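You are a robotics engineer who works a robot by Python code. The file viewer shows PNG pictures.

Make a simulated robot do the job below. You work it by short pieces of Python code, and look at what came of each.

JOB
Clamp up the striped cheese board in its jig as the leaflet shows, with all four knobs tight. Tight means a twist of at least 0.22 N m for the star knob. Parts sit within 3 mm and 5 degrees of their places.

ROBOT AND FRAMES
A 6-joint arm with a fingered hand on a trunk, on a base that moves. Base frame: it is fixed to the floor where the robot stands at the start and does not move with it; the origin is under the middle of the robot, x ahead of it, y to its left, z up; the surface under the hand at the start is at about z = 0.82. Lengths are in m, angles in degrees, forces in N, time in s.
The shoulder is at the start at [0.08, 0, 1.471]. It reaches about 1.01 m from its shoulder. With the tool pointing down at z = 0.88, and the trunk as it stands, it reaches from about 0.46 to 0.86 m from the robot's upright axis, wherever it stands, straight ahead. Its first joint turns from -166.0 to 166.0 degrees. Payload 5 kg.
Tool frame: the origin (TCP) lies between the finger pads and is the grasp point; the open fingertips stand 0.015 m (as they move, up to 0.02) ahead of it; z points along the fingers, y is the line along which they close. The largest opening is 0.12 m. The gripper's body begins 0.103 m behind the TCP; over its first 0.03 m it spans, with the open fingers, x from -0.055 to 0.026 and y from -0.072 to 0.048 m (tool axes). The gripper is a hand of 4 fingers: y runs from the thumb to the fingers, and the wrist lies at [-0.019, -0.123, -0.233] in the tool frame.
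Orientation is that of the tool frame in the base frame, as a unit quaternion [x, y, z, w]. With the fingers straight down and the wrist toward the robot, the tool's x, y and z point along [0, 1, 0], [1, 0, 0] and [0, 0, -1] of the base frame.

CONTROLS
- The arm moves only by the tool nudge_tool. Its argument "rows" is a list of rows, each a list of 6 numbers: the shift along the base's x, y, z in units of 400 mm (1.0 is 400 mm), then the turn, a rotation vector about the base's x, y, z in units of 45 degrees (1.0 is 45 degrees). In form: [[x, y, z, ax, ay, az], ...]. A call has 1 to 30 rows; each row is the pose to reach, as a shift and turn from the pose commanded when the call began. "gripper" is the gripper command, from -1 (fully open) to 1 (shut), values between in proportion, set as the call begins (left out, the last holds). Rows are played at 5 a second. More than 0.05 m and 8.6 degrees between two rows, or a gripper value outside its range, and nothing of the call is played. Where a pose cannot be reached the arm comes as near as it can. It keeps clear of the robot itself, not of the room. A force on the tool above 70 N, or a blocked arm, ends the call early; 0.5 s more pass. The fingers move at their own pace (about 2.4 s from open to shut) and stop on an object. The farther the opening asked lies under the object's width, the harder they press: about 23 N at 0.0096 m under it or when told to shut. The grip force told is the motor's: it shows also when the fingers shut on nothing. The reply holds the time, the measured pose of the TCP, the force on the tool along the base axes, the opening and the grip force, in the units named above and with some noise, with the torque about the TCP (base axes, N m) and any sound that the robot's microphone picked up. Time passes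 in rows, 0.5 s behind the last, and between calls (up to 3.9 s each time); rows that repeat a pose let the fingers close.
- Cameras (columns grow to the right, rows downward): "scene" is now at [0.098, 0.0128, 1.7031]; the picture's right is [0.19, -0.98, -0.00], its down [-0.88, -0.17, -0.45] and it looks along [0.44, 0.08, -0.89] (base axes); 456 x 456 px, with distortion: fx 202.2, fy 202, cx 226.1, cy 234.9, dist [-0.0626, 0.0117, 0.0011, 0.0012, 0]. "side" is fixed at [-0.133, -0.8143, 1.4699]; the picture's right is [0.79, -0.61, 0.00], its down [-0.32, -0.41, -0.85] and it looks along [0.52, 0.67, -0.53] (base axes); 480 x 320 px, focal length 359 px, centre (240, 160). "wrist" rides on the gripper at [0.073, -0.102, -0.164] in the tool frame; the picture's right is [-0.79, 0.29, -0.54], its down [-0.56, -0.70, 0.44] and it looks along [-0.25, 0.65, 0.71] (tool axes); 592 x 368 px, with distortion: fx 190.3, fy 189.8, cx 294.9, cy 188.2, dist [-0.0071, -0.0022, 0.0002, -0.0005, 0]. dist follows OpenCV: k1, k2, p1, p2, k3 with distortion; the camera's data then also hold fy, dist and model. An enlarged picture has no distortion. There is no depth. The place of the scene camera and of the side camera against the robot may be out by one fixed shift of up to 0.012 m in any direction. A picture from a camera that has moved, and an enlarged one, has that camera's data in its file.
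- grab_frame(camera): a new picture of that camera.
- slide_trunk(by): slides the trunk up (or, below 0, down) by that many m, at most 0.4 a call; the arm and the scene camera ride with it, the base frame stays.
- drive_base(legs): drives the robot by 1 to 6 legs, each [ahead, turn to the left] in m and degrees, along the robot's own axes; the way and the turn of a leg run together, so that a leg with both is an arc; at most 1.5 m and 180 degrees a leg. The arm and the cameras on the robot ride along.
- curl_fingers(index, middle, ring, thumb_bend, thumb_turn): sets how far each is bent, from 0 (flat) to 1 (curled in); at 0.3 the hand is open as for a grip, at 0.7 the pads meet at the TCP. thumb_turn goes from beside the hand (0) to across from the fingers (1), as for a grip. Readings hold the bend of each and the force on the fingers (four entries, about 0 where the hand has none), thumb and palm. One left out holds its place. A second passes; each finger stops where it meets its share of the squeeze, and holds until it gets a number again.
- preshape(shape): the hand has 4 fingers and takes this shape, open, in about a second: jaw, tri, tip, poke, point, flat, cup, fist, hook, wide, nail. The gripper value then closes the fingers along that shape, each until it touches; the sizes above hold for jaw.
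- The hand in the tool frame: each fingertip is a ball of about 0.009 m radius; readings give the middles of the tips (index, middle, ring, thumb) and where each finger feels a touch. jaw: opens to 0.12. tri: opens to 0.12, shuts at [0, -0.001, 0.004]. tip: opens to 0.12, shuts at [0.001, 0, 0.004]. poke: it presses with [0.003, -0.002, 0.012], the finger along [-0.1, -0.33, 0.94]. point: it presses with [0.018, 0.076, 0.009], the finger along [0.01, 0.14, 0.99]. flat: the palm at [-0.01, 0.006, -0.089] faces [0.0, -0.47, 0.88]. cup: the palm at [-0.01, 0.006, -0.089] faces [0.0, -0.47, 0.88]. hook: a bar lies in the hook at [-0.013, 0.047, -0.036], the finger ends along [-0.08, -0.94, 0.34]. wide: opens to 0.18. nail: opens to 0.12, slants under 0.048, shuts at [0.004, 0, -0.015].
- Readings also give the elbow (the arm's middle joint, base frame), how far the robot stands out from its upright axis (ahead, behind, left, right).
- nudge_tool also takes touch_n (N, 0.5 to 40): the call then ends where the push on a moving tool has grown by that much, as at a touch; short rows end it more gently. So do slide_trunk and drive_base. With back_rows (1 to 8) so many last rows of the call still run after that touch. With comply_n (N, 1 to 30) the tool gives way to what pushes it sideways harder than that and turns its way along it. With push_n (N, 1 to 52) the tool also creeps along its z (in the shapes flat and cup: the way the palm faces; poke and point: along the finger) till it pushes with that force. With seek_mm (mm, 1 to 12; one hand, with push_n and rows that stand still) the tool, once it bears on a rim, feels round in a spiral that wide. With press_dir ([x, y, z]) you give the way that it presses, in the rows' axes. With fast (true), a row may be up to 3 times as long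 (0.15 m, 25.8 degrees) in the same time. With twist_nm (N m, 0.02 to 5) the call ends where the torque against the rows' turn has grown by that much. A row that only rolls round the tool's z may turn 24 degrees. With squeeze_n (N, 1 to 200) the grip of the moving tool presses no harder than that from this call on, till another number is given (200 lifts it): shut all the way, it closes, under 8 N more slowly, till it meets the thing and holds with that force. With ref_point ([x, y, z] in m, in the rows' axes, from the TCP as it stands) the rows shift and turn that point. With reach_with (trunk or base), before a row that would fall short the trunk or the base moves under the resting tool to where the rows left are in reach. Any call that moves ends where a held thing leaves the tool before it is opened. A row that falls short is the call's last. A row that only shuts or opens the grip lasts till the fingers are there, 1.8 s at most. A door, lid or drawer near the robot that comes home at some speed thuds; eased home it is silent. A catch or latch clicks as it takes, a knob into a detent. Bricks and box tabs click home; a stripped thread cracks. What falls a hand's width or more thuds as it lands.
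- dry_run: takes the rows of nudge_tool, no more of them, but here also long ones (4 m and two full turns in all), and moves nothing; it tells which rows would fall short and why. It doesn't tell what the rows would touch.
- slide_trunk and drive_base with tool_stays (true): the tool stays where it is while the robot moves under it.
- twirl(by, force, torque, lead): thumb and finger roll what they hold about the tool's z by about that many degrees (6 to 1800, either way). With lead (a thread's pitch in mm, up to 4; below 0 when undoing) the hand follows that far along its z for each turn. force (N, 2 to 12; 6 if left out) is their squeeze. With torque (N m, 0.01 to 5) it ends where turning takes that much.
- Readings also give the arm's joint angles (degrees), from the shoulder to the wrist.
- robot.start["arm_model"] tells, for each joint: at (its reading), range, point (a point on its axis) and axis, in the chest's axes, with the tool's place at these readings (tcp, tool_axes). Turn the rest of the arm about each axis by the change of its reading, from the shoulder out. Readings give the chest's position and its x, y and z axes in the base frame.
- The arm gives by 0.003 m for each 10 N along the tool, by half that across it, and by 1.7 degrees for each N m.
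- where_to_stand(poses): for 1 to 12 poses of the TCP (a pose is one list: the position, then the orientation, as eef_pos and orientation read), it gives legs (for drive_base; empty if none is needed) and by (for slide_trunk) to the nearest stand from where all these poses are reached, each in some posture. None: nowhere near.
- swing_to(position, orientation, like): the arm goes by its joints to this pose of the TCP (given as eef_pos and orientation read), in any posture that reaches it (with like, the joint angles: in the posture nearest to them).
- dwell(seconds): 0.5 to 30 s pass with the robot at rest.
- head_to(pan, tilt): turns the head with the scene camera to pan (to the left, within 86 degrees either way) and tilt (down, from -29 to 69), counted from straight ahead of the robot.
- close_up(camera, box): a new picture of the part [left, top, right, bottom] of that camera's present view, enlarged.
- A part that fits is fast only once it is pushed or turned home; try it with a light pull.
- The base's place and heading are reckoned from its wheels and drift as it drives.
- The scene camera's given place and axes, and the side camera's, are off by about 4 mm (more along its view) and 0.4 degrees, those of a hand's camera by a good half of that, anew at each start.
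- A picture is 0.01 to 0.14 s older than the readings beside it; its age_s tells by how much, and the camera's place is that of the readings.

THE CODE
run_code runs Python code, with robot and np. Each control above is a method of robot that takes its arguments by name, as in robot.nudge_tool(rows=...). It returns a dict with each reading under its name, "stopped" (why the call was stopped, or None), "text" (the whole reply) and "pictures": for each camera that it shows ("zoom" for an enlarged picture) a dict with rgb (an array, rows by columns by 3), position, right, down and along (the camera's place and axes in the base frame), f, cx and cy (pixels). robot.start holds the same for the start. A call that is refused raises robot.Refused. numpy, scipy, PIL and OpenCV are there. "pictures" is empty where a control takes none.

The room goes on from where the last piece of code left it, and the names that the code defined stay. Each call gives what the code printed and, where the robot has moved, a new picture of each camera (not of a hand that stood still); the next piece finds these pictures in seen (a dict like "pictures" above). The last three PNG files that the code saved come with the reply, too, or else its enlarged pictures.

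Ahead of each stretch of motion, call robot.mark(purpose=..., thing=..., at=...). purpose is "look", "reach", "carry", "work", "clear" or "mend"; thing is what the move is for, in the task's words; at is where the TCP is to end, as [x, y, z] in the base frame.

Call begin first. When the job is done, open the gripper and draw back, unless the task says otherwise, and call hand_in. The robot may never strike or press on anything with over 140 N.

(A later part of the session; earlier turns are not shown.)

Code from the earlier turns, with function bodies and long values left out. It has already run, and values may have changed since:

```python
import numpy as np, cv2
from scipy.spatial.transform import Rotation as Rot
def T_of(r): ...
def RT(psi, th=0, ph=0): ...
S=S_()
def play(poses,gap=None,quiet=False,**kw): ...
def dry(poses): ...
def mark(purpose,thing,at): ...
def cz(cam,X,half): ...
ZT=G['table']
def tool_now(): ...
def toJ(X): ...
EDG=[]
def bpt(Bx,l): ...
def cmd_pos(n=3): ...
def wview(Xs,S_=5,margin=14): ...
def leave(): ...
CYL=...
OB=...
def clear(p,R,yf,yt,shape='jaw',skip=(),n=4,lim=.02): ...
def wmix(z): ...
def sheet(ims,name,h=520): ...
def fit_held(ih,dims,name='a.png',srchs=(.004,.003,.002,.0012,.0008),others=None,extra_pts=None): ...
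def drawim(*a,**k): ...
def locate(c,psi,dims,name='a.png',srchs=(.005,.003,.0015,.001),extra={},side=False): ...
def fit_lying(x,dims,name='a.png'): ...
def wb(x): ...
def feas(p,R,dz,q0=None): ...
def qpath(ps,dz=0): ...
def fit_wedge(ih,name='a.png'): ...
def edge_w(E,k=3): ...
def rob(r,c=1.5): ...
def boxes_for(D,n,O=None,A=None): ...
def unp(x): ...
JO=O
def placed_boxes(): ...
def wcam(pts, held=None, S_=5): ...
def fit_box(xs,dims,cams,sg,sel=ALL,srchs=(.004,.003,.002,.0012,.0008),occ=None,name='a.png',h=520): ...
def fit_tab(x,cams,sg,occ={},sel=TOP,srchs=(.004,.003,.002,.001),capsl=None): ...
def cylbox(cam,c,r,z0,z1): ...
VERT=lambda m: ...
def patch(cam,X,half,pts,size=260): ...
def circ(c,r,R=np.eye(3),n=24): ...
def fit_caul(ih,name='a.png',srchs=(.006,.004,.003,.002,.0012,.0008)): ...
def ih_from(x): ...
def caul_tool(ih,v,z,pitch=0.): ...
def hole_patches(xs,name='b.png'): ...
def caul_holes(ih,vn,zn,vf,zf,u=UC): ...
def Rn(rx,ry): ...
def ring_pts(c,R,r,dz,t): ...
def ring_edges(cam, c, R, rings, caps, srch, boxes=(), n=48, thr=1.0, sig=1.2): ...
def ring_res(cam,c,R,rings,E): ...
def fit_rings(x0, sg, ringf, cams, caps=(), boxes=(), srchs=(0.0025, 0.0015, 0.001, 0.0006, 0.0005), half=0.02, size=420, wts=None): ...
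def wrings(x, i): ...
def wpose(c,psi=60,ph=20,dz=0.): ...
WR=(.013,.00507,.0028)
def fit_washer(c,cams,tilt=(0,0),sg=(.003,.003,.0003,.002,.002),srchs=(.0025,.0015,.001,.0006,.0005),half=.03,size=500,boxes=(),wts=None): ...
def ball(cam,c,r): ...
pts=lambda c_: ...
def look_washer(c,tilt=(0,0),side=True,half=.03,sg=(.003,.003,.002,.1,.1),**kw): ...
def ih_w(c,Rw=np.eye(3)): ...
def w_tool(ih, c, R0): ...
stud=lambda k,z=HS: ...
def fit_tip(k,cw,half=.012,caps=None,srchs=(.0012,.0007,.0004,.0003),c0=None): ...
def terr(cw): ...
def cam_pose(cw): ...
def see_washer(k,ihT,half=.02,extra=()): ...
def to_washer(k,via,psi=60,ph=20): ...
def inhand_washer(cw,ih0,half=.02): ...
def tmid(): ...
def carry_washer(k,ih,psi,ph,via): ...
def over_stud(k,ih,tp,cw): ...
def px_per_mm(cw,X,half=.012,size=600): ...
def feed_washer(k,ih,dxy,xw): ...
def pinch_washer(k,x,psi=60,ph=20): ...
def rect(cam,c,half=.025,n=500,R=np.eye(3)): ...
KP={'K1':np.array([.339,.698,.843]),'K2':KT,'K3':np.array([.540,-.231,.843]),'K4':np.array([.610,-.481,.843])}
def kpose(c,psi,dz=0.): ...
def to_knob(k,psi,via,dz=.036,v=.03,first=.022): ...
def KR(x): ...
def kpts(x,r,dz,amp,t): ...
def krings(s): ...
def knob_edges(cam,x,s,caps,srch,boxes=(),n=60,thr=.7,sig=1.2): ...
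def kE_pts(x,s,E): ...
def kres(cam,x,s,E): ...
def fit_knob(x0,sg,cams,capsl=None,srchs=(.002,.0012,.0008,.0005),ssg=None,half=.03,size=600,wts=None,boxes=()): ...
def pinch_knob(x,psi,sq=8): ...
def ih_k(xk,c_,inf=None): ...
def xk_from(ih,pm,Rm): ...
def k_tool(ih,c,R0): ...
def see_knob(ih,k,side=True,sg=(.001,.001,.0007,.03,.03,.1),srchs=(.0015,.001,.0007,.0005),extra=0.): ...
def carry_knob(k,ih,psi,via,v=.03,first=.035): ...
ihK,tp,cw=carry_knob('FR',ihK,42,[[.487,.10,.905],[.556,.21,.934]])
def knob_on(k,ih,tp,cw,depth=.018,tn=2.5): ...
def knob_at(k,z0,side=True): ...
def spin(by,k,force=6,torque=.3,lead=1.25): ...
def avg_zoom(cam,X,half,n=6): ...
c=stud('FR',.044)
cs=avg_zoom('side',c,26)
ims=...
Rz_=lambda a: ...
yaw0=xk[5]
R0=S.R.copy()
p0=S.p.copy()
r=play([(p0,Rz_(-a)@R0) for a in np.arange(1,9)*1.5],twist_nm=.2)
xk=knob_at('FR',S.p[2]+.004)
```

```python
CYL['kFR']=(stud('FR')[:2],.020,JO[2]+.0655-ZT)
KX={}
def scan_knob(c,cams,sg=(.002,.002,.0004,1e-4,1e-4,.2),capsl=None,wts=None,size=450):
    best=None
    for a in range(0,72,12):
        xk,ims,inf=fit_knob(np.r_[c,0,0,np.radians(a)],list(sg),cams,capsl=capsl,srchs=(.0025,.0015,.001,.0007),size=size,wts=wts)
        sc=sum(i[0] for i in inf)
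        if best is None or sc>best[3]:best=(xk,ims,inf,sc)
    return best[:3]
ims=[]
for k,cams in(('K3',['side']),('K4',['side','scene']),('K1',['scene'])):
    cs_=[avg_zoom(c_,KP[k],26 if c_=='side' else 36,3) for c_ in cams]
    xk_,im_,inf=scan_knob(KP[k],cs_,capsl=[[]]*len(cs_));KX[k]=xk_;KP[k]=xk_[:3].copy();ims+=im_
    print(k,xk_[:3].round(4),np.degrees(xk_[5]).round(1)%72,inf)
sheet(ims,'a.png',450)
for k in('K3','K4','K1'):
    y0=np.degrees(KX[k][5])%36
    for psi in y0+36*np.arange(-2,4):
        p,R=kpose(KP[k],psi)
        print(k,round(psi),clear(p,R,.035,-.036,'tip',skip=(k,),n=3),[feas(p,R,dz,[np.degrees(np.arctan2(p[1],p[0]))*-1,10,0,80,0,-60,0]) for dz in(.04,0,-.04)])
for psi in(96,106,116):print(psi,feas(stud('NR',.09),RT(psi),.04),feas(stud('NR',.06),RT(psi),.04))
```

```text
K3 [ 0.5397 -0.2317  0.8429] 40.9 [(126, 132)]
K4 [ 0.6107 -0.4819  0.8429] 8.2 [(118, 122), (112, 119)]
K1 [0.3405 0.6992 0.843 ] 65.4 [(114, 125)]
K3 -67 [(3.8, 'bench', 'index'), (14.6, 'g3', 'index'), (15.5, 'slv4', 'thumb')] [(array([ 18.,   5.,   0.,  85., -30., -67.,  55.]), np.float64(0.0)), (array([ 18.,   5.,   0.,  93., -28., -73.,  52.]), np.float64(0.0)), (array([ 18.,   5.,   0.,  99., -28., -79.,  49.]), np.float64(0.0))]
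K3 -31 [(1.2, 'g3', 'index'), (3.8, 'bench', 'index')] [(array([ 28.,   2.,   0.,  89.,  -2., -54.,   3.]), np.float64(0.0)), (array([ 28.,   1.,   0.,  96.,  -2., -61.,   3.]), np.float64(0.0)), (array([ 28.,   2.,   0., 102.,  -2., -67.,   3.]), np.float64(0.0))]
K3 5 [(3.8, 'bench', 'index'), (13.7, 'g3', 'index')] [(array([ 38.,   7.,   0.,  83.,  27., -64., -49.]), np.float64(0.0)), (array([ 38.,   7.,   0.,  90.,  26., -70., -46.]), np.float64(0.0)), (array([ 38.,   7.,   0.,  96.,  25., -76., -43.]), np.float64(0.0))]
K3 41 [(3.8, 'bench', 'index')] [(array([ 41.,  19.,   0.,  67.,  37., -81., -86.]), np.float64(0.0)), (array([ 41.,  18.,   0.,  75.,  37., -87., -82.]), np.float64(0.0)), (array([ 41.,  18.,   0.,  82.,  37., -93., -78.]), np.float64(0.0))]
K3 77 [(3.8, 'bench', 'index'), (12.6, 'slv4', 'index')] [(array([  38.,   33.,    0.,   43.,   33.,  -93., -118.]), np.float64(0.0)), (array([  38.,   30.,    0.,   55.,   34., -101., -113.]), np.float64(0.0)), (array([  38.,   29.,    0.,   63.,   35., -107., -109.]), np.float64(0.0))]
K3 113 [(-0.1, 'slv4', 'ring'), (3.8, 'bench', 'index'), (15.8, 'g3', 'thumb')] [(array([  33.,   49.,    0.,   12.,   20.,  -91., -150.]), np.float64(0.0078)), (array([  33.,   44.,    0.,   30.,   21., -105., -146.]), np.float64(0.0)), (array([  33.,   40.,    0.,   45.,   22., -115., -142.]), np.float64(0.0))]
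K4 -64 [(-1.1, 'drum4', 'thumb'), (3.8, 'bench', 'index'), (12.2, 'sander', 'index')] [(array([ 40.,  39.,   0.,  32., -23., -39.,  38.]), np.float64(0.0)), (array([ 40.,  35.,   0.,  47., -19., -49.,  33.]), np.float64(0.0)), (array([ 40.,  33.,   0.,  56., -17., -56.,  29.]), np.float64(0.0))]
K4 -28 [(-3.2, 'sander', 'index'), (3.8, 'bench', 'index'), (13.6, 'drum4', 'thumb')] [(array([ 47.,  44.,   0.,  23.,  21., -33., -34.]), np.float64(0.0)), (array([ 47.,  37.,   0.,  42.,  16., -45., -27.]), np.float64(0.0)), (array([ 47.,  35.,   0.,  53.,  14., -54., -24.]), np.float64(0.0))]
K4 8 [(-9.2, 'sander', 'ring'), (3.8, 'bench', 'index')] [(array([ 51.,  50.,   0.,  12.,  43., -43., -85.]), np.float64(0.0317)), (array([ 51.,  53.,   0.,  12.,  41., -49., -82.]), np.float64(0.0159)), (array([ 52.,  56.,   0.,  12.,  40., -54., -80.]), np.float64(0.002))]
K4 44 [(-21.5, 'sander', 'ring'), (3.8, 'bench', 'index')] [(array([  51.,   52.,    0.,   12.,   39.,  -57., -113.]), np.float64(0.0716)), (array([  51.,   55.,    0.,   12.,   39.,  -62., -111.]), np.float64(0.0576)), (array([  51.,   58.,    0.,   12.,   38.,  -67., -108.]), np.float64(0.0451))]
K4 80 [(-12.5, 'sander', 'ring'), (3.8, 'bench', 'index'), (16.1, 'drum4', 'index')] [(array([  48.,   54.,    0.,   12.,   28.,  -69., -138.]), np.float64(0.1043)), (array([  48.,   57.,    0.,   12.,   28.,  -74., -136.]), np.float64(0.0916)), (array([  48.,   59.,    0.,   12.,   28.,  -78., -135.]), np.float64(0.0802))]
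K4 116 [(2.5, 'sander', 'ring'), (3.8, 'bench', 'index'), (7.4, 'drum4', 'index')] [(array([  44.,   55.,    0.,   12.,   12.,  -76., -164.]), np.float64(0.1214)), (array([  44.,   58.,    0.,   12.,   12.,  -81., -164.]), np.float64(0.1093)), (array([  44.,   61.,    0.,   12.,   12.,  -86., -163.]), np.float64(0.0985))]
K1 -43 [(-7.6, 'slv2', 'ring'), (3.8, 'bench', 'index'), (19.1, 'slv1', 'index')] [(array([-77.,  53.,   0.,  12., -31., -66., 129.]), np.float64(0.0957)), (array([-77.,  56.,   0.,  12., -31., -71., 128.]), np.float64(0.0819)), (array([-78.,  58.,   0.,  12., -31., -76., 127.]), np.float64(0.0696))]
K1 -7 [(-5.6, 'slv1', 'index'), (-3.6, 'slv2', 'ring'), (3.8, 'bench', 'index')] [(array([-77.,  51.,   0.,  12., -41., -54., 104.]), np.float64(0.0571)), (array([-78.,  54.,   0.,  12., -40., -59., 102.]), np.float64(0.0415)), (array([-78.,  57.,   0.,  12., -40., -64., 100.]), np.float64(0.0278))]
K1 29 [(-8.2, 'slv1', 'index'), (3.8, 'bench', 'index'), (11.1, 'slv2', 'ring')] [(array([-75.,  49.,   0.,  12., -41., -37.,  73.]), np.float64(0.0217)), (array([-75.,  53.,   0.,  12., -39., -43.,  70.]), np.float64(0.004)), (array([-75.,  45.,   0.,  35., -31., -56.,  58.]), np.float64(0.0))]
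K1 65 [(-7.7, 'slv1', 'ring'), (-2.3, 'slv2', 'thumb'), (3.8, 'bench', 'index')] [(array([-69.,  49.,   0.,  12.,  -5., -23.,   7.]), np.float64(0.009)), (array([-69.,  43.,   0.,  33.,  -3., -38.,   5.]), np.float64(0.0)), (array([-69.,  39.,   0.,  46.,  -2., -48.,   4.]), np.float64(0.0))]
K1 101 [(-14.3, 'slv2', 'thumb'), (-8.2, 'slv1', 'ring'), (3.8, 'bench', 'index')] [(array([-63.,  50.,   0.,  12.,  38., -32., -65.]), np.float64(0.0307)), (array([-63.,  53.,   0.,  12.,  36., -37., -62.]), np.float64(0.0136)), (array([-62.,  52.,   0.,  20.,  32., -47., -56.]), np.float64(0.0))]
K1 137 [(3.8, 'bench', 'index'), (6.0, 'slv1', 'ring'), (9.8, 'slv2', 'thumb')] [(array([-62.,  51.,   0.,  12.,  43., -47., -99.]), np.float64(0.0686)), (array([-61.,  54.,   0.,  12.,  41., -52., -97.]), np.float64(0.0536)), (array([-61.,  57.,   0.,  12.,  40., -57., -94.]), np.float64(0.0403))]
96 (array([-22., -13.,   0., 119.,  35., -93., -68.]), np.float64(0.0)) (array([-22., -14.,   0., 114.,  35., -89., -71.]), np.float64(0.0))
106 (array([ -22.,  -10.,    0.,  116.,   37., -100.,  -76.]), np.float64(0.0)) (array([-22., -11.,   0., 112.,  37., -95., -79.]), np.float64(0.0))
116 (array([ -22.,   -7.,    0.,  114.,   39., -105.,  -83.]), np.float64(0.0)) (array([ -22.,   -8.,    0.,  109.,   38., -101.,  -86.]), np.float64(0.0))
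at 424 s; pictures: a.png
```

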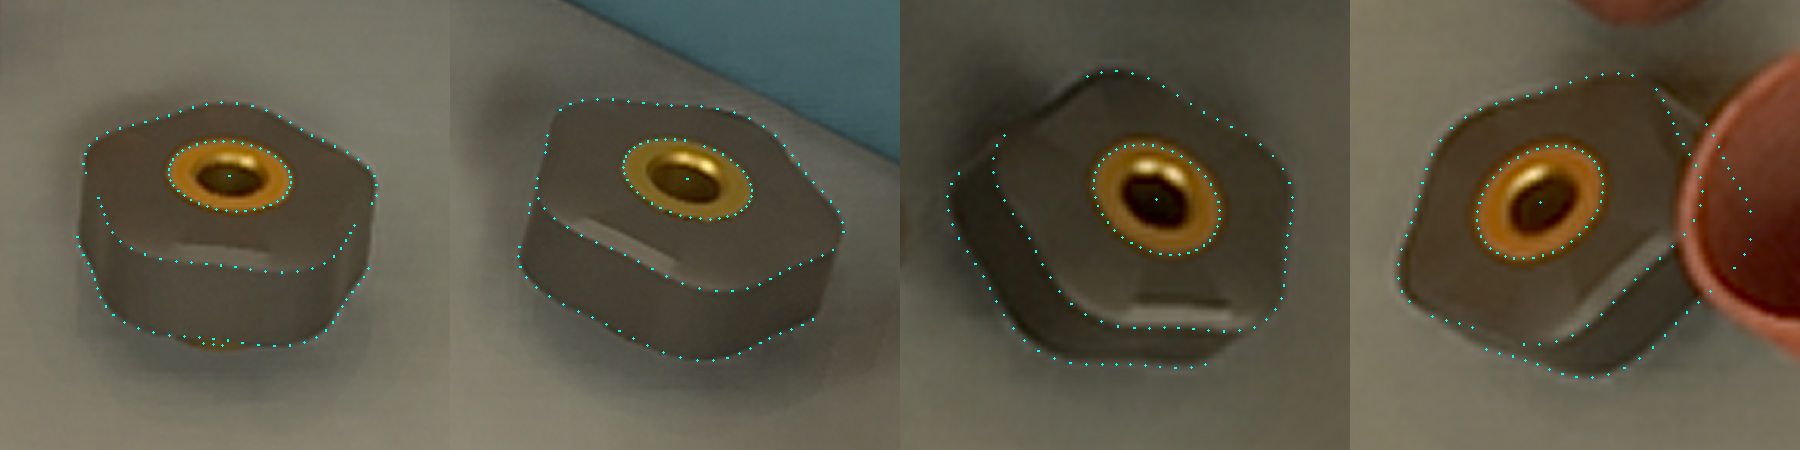

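```python
r=to_knob('K3',41,[[.55,.20,.94],[.541,-.205,.925]],v=.04,first=.03)
tool_now()
def see_bench_knob(k,x0):
    global cw
    cw=wmix(wview(circ(x0[:3],.04),6))
    x2,ims,inf=fit_knob(x0,[.002,.002,.0003,1e-4,1e-4,.1],[cw]);print(x2[:3],((x2-x0)[:3]*1000).round(1),np.degrees(x2[5]),inf,terr(cw)*1000);sheet(ims,'a.png',500);return x2
x2=see_bench_knob('K3',KX['K3'])
```

```text
min clear (19.7, 'kFR', 'index')
time=429.0 eef_pos=[0.5399, -0.2329, 0.8761] contact_force=[0.5, 0.2, 0.5] wrist_torque=[-0.01, 0.01, -0.02] finger_gap=0.0528 grasp_force=0.0 finger forces=[0.0, 0.0, 0.0, 0.0, 0.0, 0.0] 
   extra {"joints allow a turn about the tool's z of": [230.0, -80.0]}
cam-cmd [-0.2  0.4  0.2] eef-cmd [-0.3 -0.7  0.9] rot [0.64 0.22 0.11]
[ 0.5402 -0.2318  0.8434] [ 0.4 -0.2  0.5] 41.1727205888568 [(108, 109)] [-0.1484 -0.0952  0.3791]
at 429 s; pictures: scene, wrist, side, a.png
```

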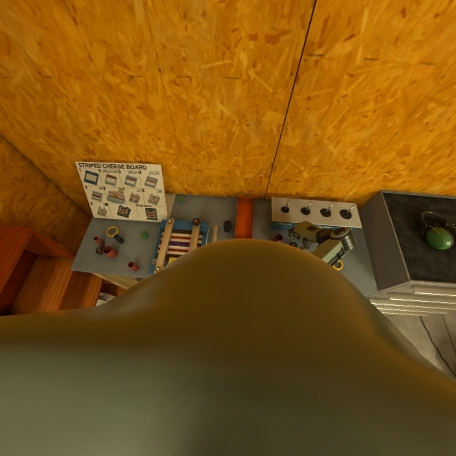

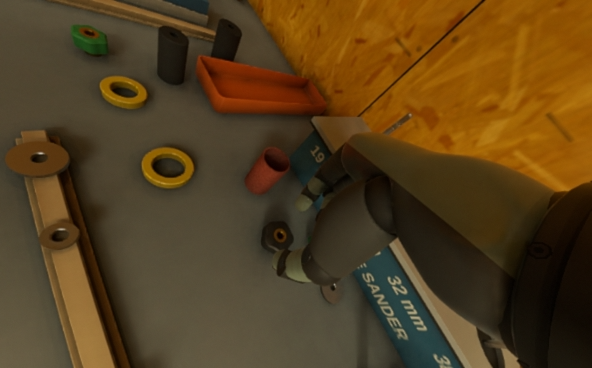

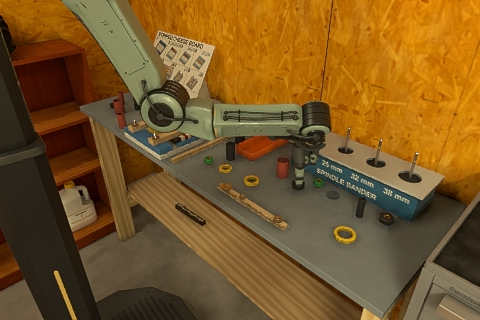

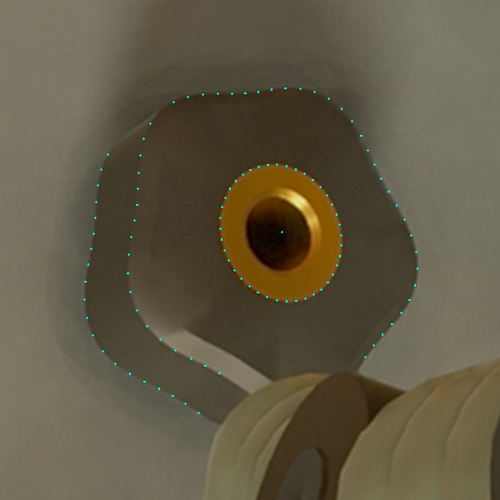

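```python
S.R=Rot.from_rotvec(np.radians([.55,.25,0])).as_matrix()@S.R
ihK,xk=pinch_knob(x2,41)
tool_now();
```

```text
time=430.7 eef_pos=[0.5405, -0.2318, 0.8396] contact_force=[-0.6, 1.0, -0.7] wrist_torque=[0.0, -0.01, 0.01] finger_gap=0.0528 grasp_force=0.0 finger forces=[0.1, 0.0, 0.0, 0.0, 0.0, 0.1] 
   extra {"joints allow a turn about the tool's z of": [210.0, -50.0]}
time=432.4 eef_pos=[0.5405, -0.2319, 0.8394] contact_force=[0.9, 0.4, -0.3] wrist_torque=[0.0, -0.01, 0.0] finger_gap=0.0344 grasp_force=8.3 finger forces=[6.7, 0.0, 0.0, 0.1, 6.7, 0.1] 
   extra {'mean force': [-0.12, 0.0, 0.31], 'touch': [[0.001, 0.017, 0.0052], None, None, [0.0009, -0.02, 0.0036]], "joints allow a turn about the tool's z of": [210.0, -50.0]}
[[0.0016, 0.0238, 0.0056], [-0.0107, -0.0033, -0.0634], [-0.0329, -0.0084, -0.0709], [-0.0004, -0.0282, 0.0024]] [[0.001, 0.017, 0.0052], None, None, [0.0009, -0.02, 0.0036]]
knob [ 0.5398 -0.2318  0.8438] tilt,yaw [ 0.3  0.2 41.6] [(87, 88)] in hand [ 1.  -1.  -4.7] axis [-0.001 -0.003 -1.   ]
cam-cmd [-0.1 -0.6 -0.5] eef-cmd [-1.1 -0.4  0.2] rot [0.19 0.21 0.17]
at 432 s; pictures: scene, wrist, side, a.png
```

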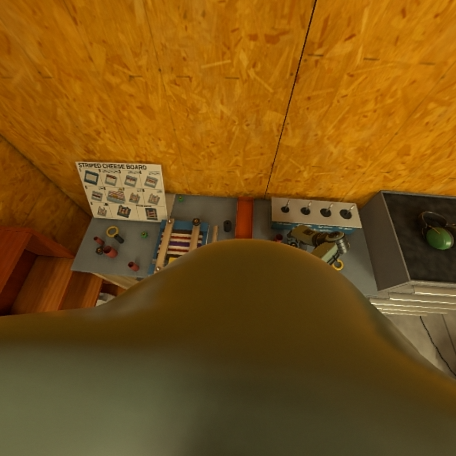

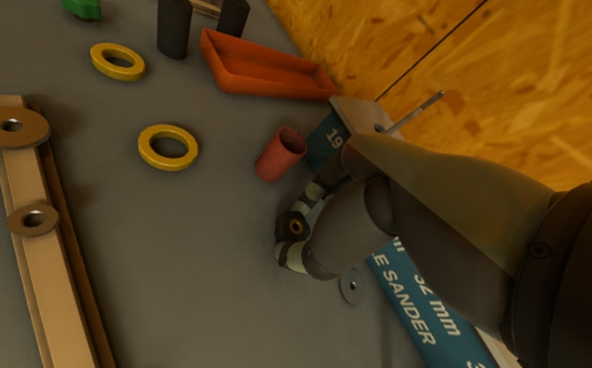

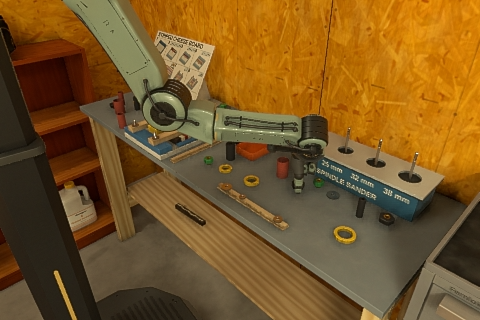

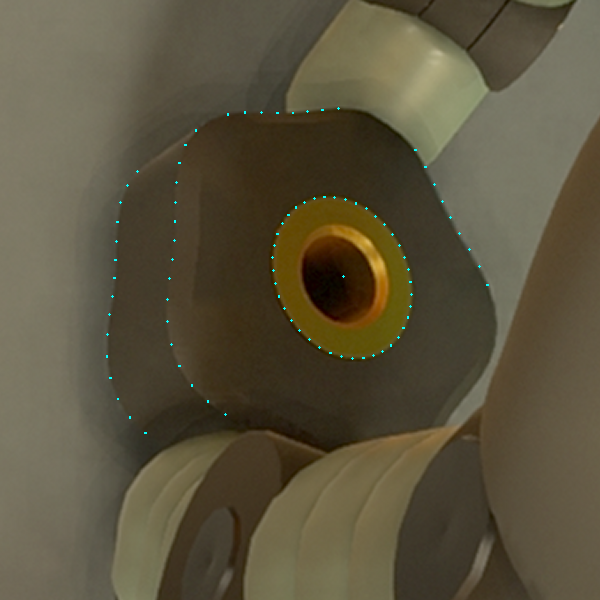

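```python
CYL.pop('K3')
ihK,tp,cw=carry_knob('NR',ihK,108,[[.535,-.222,.925],[.345,.21,.934]],v=.04,first=.04)
print(S.r['joint angles'])
```

```text
min clear (99,)
time=436.9 eef_pos=[0.3276, 0.2335, 0.926] contact_force=[0.1, 0.9, -0.8] wrist_torque=[0.01, 0.01, 0.0] finger_gap=0.0329 grasp_force=8.3 finger forces=[6.8, 0.1, 0.0, 0.0, 6.9, 0.0] 
   extra {'touch': [[0.0009, 0.0169, 0.0046], None, None, [0.0001, -0.0193, 0.0034]], "joints allow a turn about the tool's z of": [30.0, -20.0]}
knob [0.327  0.2323 0.9303] tilt,yaw [  0.3  -0.1 108.3] [(89, 89)] in hand [ 0.8 -0.9 -4.4] axis [ 0.002 -0.01  -1.   ]
bottom-tip [17.7  7.   7.6] err [-1.5  0.5 -0.2]
tip NR [-0.5  0.4  0. ] [(56, 86)]
[-22.2, -6.7, 0.0, 113.0, 37.3, -100.4, -77.0]
at 437 s; pictures: scene, wrist, side, a.png
```

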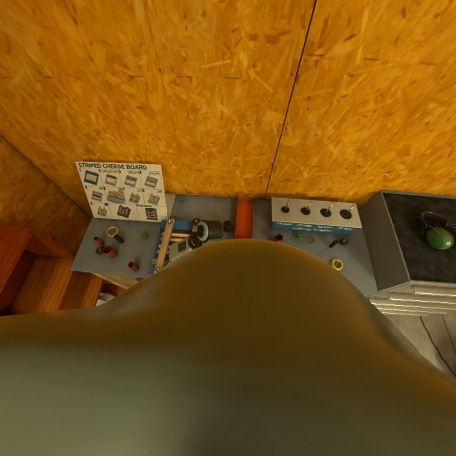

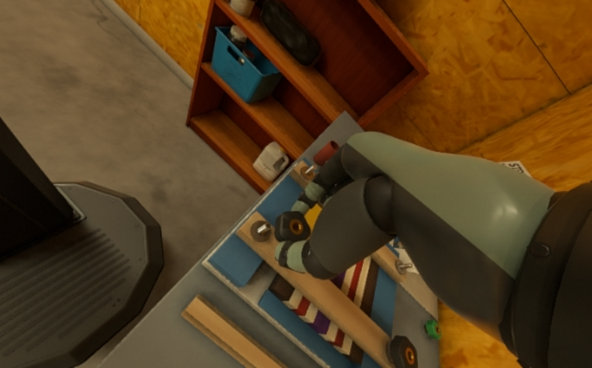

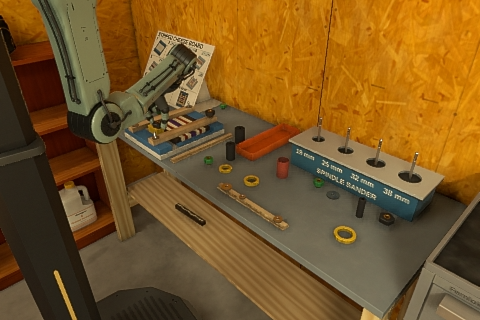

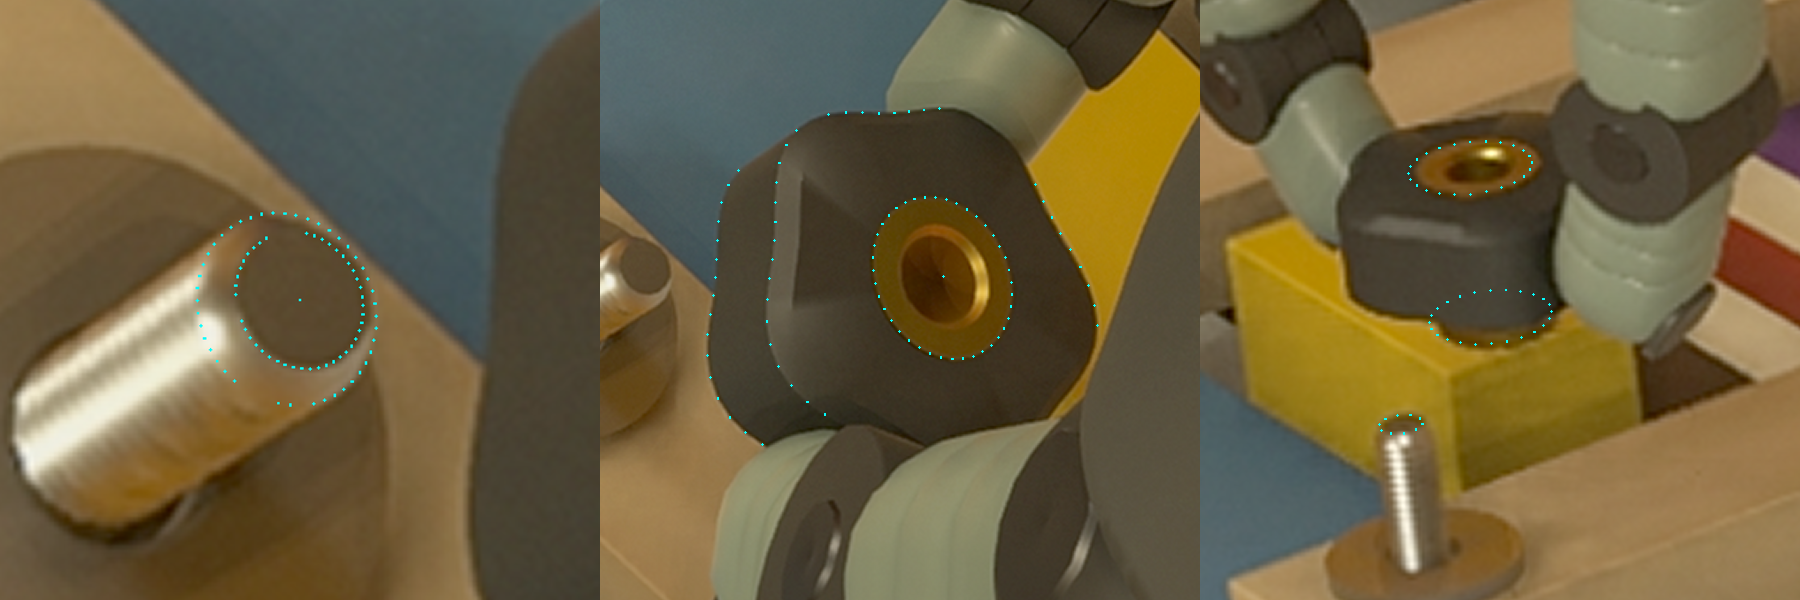

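```python
ihK,xk=knob_on('NR',ihK,tp,cw)
print(S.r['joint angles'])
```

```text
time=441.2 eef_pos=[0.3096, 0.2276, 0.9046] contact_force=[0.2, -0.2, -1.7] wrist_torque=[0.03, 0.01, -0.03] finger_gap=0.0334 grasp_force=7.9 finger forces=[7.3, 0.1, 0.0, 0.1, 6.9, 0.0] STOP:stopped in row 19: the force on the tool changed by as much as was asked; the commanded pose now lies on the row's line, as far along as the tool got
   extra {'touch': [[0.0006, 0.0175, 0.0048], None, None, [0.0003, -0.0197, 0.0034]], "joints allow a turn about the tool's z of": [20.0, -30.0], 'stopped in row 19': "the force on the tool changed by as much as was asked; the commanded pose now lies on the row's line, as far along as the tool got"}
knob [0.3091 0.2266 0.9093] tilt,yaw [ -0.4   0.1 108.1] [(83, 86)] in hand [ 0.8 -0.2 -4.3] axis [-0.004  0.004 -1.   ]
bottom-tip [ -0.2   1.  -13.5] err [-0.6  0.7 -0.4]
[-22.2, -9.9, 0.0, 112.3, 37.0, -97.4, -79.2]
at 441 s; pictures: scene, wrist, side, a.png
```

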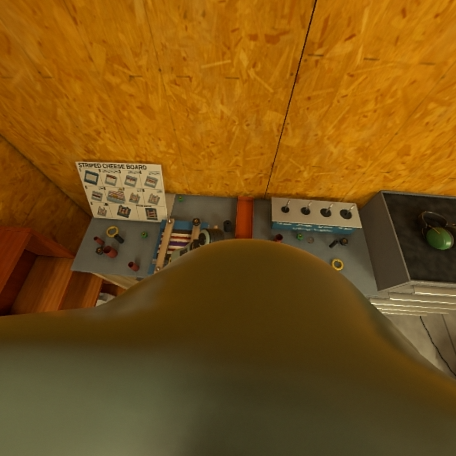

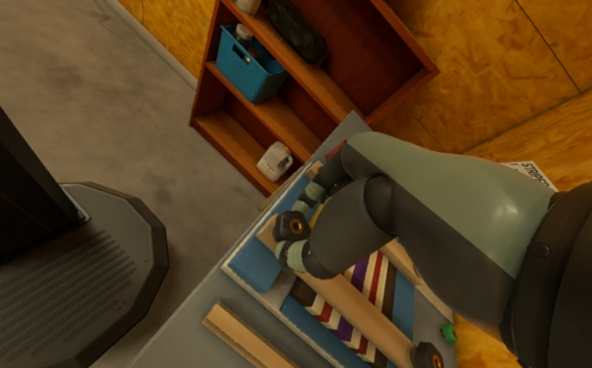

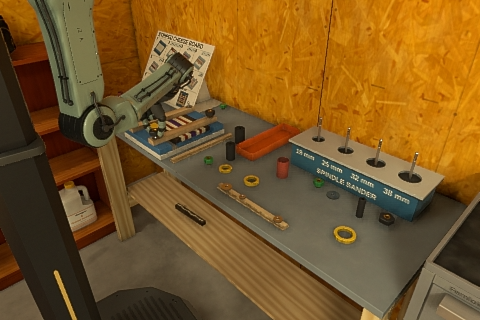

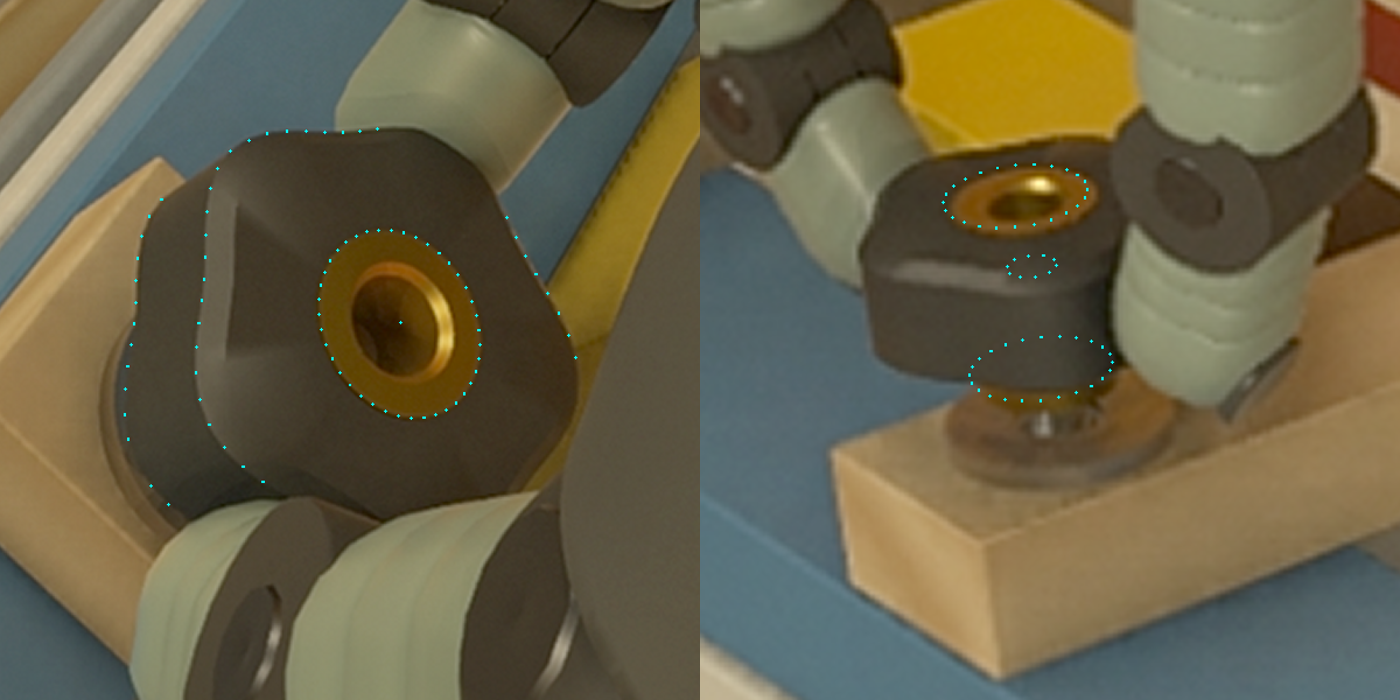

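```python
r=spin(1440,'NR',torque=.32)
xk=knob_at('NR',S.p[2]+.004)
```

```text
time: 500.2 | eef_pos: [0.3105, 0.225, 0.902] | orientation: [-0.158, 0.988, -0.004, 0.001] | contact_force: [0.1, -0.7, -0.5] | mean force: [0.63, -1.02, 0.22] | wrist_torque: [0.02, 0.02, 0.02] | finger_gap: 0.0331 | grasp_force: 9.4 | finger forces: [7.0, 0.0, 0.1, 0.1, 8.6, 0.1] | fingertips: [[0.0004, 0.0266, 0.0052], [-0.0123, -0.0027, -0.0687], [-0.0335, -0.0054, -0.0785], [-0.0002, -0.0257, 0.0044]] | touch: [[0.0014, 0.0208, 0.0055], -, -, [-0.0009, -0.0192, 0.0028]] | fingers rolled: 1092.0 | strokes: 27 | stopped: the wrist has no room to roll
cmd moved [ 0.08 -0.29 -3.83] rot [-0.16 -0.15  0.17]
knob [-0.5  1.1  2.9] bottom z 43.23 tilt,yaw [ -0.3  -0.1 -11.3] [(79, 79)]
at 500 s; pictures: scene, wrist, side, a.png
```

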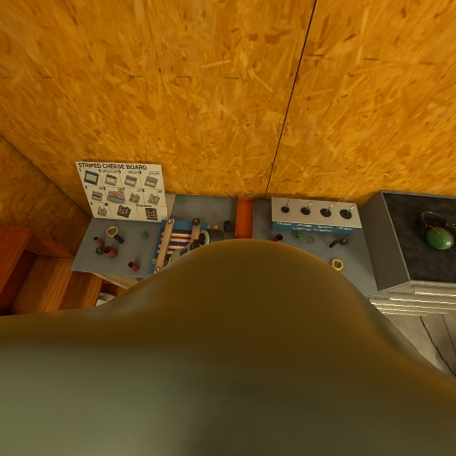

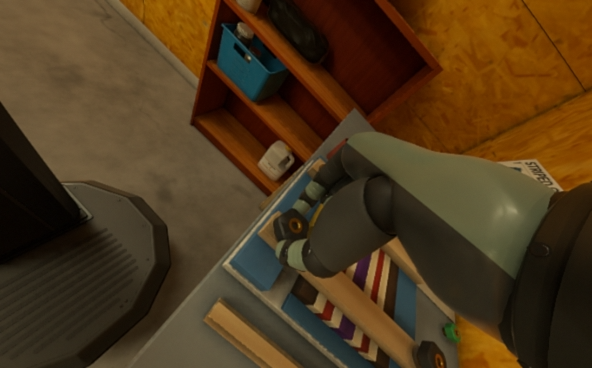

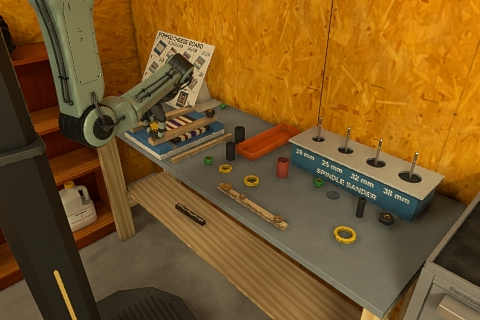

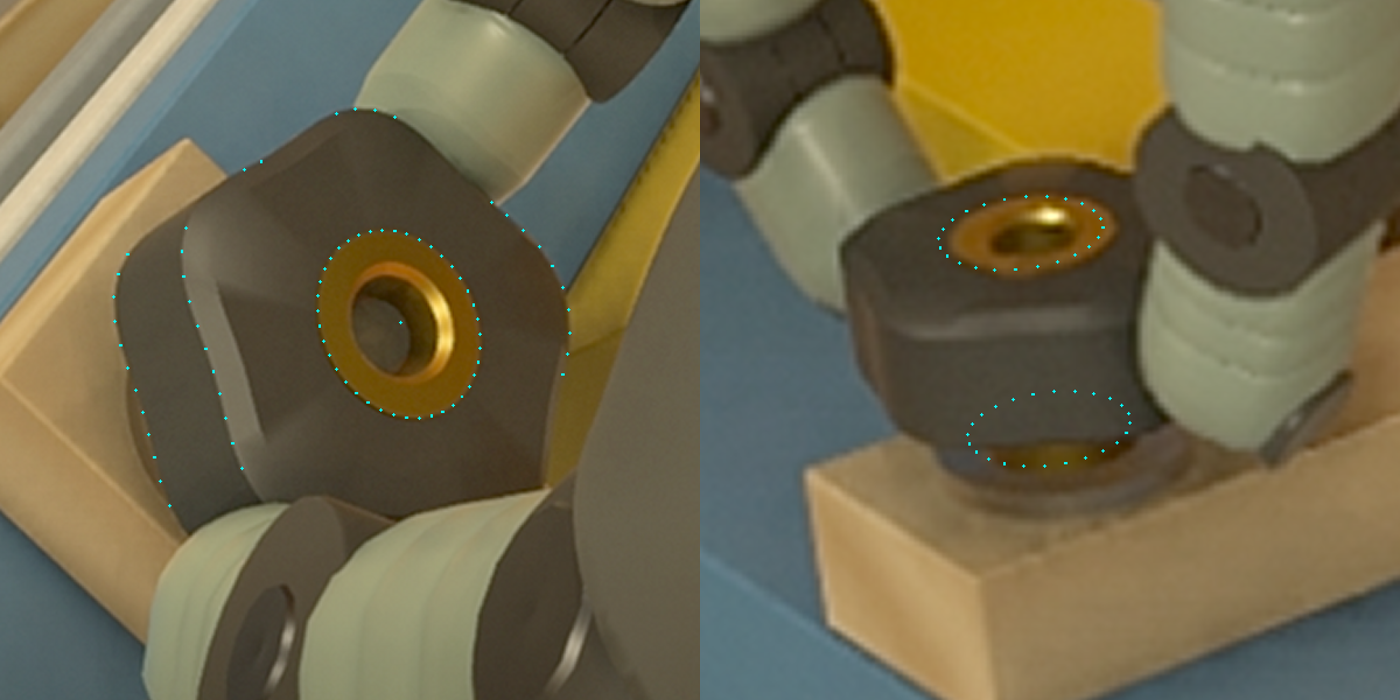

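```python
def tighten(k,amax,tq=.33,step=1.5):
    global xk
    yaw0=xk[5];R0=S.R.copy();p0=S.p.copy();c=np.r_[xk[:2]-terr_now()[:2],p0[2]]
    ps=[(c+Rz_(-a)@(p0-c),Rz_(-a)@R0) for a in np.arange(1,int(amax/step)+1)*step]
    t=dry(ps);assert 'every row' in t,t
    mark('work','star knob',p0)
    r=play([(p0,R0),(p0,R0)],gap=0.,squeeze_n=200);t0=r['wrist_torque'][2]
    r=play(ps,twist_nm=float(tq-max(t0,0)))
    if r['stopped']:
        S.p=cmd_pos();a=np.degrees(Rot.from_matrix(T_of(r)[1]@R0.T).as_rotvec())[2];S.R=Rz_(a-.5)@R0;print('turned hand',a)
    xk=knob_at(k,S.p[2]+.004);print('knob turned',(np.degrees(xk[5]-yaw0)+36)%72-36);return r
def terr_now(): return terr(wmix(robot.grab_frame(camera='wrist')['pictures']['wrist']))
for a in(12,15,18,21): print(a,dry([(S.p,Rz_(-a)@S.R)]))
```

```text
12 every row is in reach
15 every row is in reach
18 every row is in reach
21 every row is in reach
at 500 s; pictures: scene, wrist, side
```

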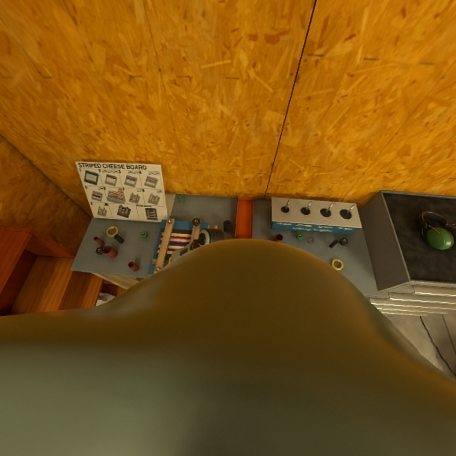

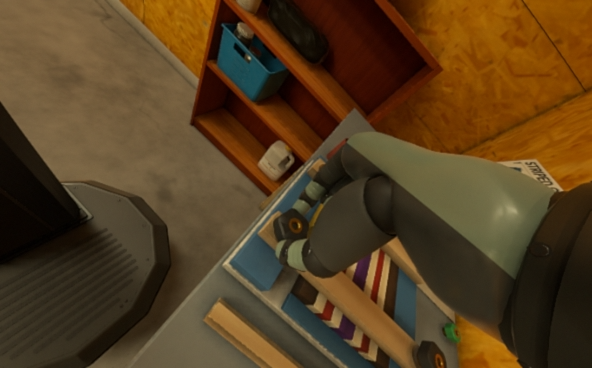

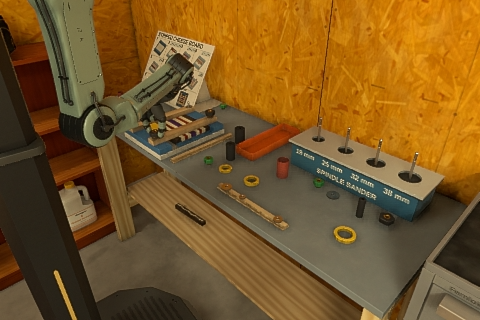

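```python
r=tighten('NR',19.5,.34)
print(r['joint angles'])
```

```text
time=500.9 eef_pos=[0.3106, 0.225, 0.9017] contact_force=[0.6, -1.0, -0.1] wrist_torque=[0.04, -0.02, -0.08] finger_gap=0.0332 grasp_force=23.3 finger forces=[20.9, 0.0, 0.1, 0.0, 22.3, 0.1] 
   extra {'mean force': [0.81, -1.21, -0.1], 'touch': [[0.002, 0.0191, 0.0037], None, None, [-0.0008, -0.0192, 0.0032]], "joints allow a turn about the tool's z of": [20.0, -30.0]}
time=505.0 eef_pos=[0.3109, 0.2251, 0.9017] contact_force=[0.6, -0.6, 0.5] wrist_torque=[0.0, 0.01, 0.38] finger_gap=0.0307 grasp_force=23.5 finger forces=[20.6, 0.0, 0.0, 0.0, 21.8, 0.1] STOP:stopped in row 12: the torque grew by the amount asked; the commanded pose is now the measured one
   extra {'touch': [[0.0014, 0.0193, 0.0038], None, None, [-0.0011, -0.018, 0.0029]], "joints allow a turn about the tool's z of": [0.0, -50.0], 'stopped in row 12': 'the torque grew by the amount asked; the commanded pose is now the measured one'}
turned hand -15.364922339511176
knob [-0.2  0.7  3.4] bottom z 43.69 tilt,yaw [ -0.2  -0.1 -15.6] [(80, 80)]
knob turned -4.287207356639726
[-22.4, -14.3, 0.0, 115.7, 34.2, -87.9, -67.4]
at 505 s; pictures: scene, wrist, side, a.png
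```

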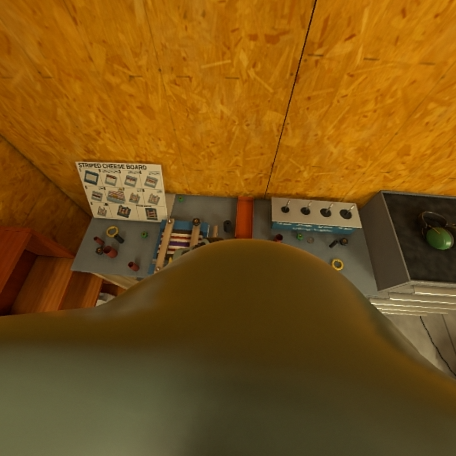

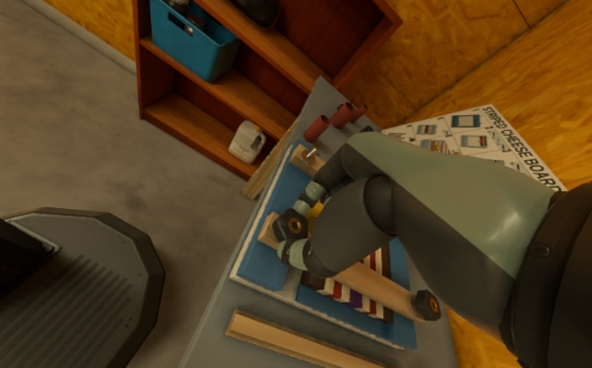

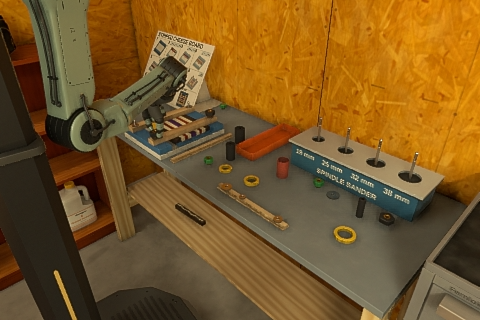

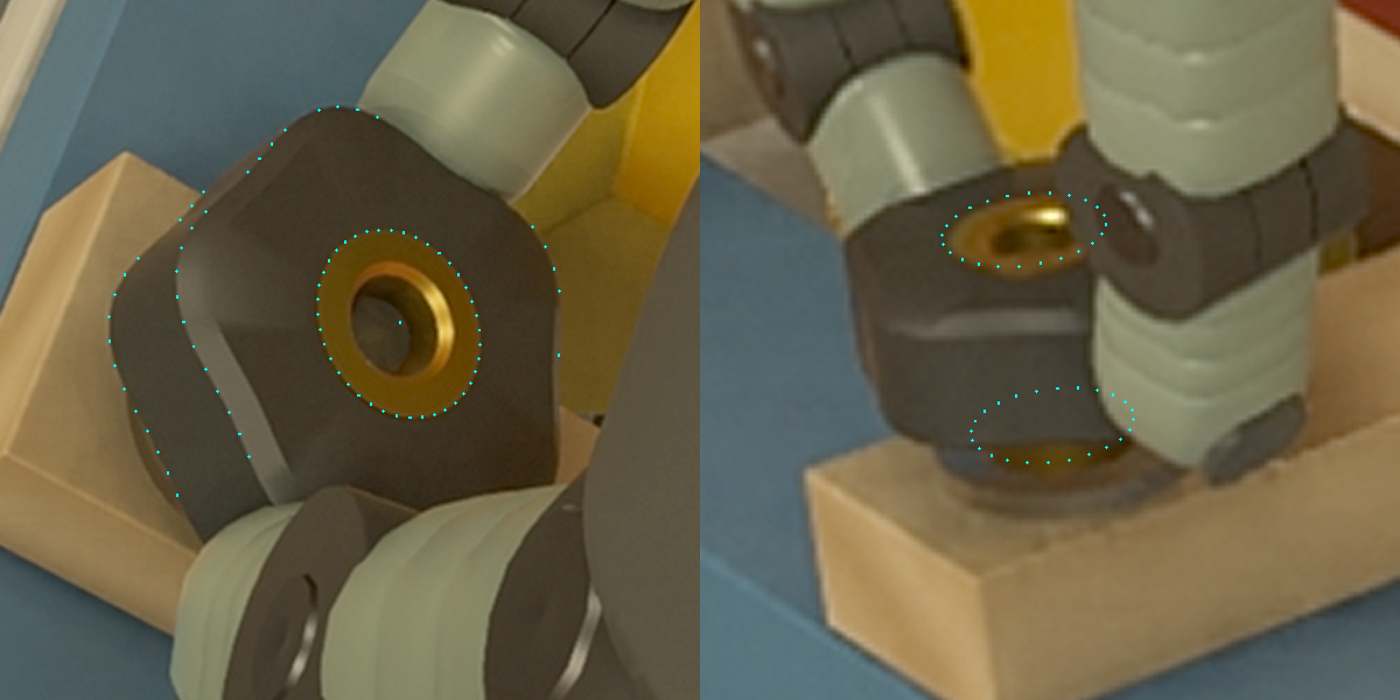

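```python
CYL['kNR']=(stud('NR')[:2],.020,JO[2]+.0655-ZT)
S.R=T_of(r)[1]
def outl(keys):
    P=[]
    for k in keys:
        if k in CYL: c,rr,h=CYL[k];P+=[circ(np.r_[c,ZT+h],rr),circ(np.r_[c,ZT],rr)]
        else:
            c,Rb,h=OB[k]
            for a,b,_ in EDG: P.append(bpt(OB[k],a+np.linspace(0,1,40)[:,None]*(b-a)))
    return np.concatenate(P)
ims=[patch(avg_zoom(c_,KP['K4'],h_,2),KP['K4'],.12,outl(['drum4','sander','sp0','sp1']),620) for c_,h_ in(('side',45),('scene',36))]
ims.append(patch(avg_zoom('scene',KP['K1'],36,2),KP['K1'],.12,outl(['slv1','slv2','drum1']),620));sheet(ims,'a.png',620)
def kpose(c,psi,dz=0.,th=0,ph=0):
    R=RT(psi,th,ph);return np.array([c[0],c[1],ZT+.0138+dz])-R@[.0007,0,.004],R
for k,rg in(('K4',range(-110,-25,5)),('K1',range(30,165,5))):
    for ph in(0,-10,-20):
        out=[]
        for psi in rg:
            p,R=kpose(KP[k],psi,ph=ph);a=[x for x in clear(p,R,.033,-.034,'tip',skip=(k,),n=4,lim=.05) if x[1]!='bench'];out.append((a[0][0],psi,a[:2]))
        out.sort(reverse=True)
        for o in out[:(4 if ph==0 else 2)]:
            p,R=kpose(KP[k],o[1],ph=ph);print(k,ph,o,[(dz,feas(p+[0,0,.0],R,dz,[np.degrees(np.arctan2(p[1],p[0]))*-1,10,0,80,0,-60,0])[1]) for dz in(.04,-.04,-.12,-.2)])
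```

```text
K4 0 (15.8, -95, [(15.8, 'sp1', 'camera'), (17.0, 'sander', 'thumb')]) [(0.04, np.float64(0.0143)), (-0.04, np.float64(0.0)), (-0.12, np.float64(0.0)), (-0.2, np.float64(0.0))]
K4 0 (14.0, -90, [(14.0, 'drum4', 'thumb'), (16.9, 'sp1', 'camera')]) [(0.04, np.float64(0.0094)), (-0.04, np.float64(0.0)), (-0.12, np.float64(0.0)), (-0.2, np.float64(0.0))]
K4 0 (13.0, -100, [(13.0, 'sander', 'thumb'), (18.0, 'sp1', 'camera')]) [(0.04, np.float64(0.0194)), (-0.04, np.float64(0.0)), (-0.12, np.float64(0.0)), (-0.2, np.float64(0.0))]
K4 0 (10.4, -85, [(10.4, 'drum4', 'thumb'), (21.3, 'sp1', 'camera')]) [(0.04, np.float64(0.0049)), (-0.04, np.float64(0.0)), (-0.12, np.float64(0.0)), (-0.2, np.float64(0.0))]
K4 -10 (4.2, -75, [(4.2, 'sander', 'index'), (6.5, 'sp1', 'camera')]) [(0.04, np.float64(0.0134)), (-0.04, np.float64(0.0)), (-0.12, np.float64(0.0)), (-0.2, np.float64(0.0))]
K4 -10 (3.4, -95, [(3.4, 'sander', 'thumb'), (4.7, 'sp1', 'camera')]) [(0.04, np.float64(0.0349)), (-0.04, np.float64(0.0055)), (-0.12, np.float64(0.0)), (-0.2, np.float64(0.0))]
K4 -20 (-7.5, -90, [(-7.5, 'sander', 'thumb'), (5.7, 'sp1', 'camera')]) [(0.04, np.float64(0.0502)), (-0.04, np.float64(0.0216)), (-0.12, np.float64(0.0)), (-0.2, np.float64(0.0))]
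K4 -20 (-7.7, -85, [(-7.7, 'sp1', 'camera'), (-5.8, 'sander', 'index')]) [(0.04, np.float64(0.0441)), (-0.04, np.float64(0.0149)), (-0.12, np.float64(0.0)), (-0.2, np.float64(0.0))]
K1 0 (14.9, 155, [(14.9, 'slv1', 'thumb'), (23.5, 'slv2', 'thumb')]) [(0.04, np.float64(0.0876)), (-0.04, np.float64(0.0608)), (-0.12, np.float64(0.0401)), (-0.2, np.float64(0.025))]
K1 0 (12.6, 150, [(12.6, 'slv1', 'ring'), (19.7, 'slv2', 'thumb')]) [(0.04, np.float64(0.0823)), (-0.04, np.float64(0.0551)), (-0.12, np.float64(0.0341)), (-0.2, np.float64(0.0187))]
K1 0 (11.6, 160, [(11.6, 'slv1', 'thumb'), (27.3, 'slv2', 'thumb')]) [(0.04, np.float64(0.0927)), (-0.04, np.float64(0.0664)), (-0.12, np.float64(0.046)), (-0.2, np.float64(0.031))]
K1 0 (10.0, 145, [(10.0, 'slv1', 'ring'), (15.7, 'slv2', 'thumb')]) [(0.04, np.float64(0.0769)), (-0.04, np.float64(0.0492)), (-0.12, np.float64(0.028)), (-0.2, np.float64(0.0124))]
K1 -10 (15.2, 155, [(15.2, 'slv1', 'thumb'), (15.4, 'slv2', 'thumb')]) [(0.04, np.float64(0.0669)), (-0.04, np.float64(0.0384)), (-0.12, np.float64(0.0166)), (-0.2, np.float64(0.0007))]
K1 -10 (12.2, 160, [(12.2, 'slv1', 'thumb'), (19.4, 'slv2', 'thumb')]) [(0.04, np.float64(0.0724)), (-0.04, np.float64(0.0444)), (-0.12, np.float64(0.0229)), (-0.2, np.float64(0.0071))]
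K1 -20 (11.0, 160, [(11.0, 'slv2', 'thumb'), (12.4, 'slv1', 'thumb')]) [(0.04, np.float64(0.0541)), (-0.04, np.float64(0.0241)), (-0.12, np.float64(0.0011)), (-0.2, np.float64(0.0))]
K1 -20 (6.7, 155, [(6.7, 'slv2', 'thumb'), (15.4, 'slv1', 'thumb')]) [(0.04, np.float64(0.0482)), (-0.04, np.float64(0.0175)), (-0.12, np.float64(0.0)), (-0.2, np.float64(0.0))]
at 505 s; pictures: a.png
```

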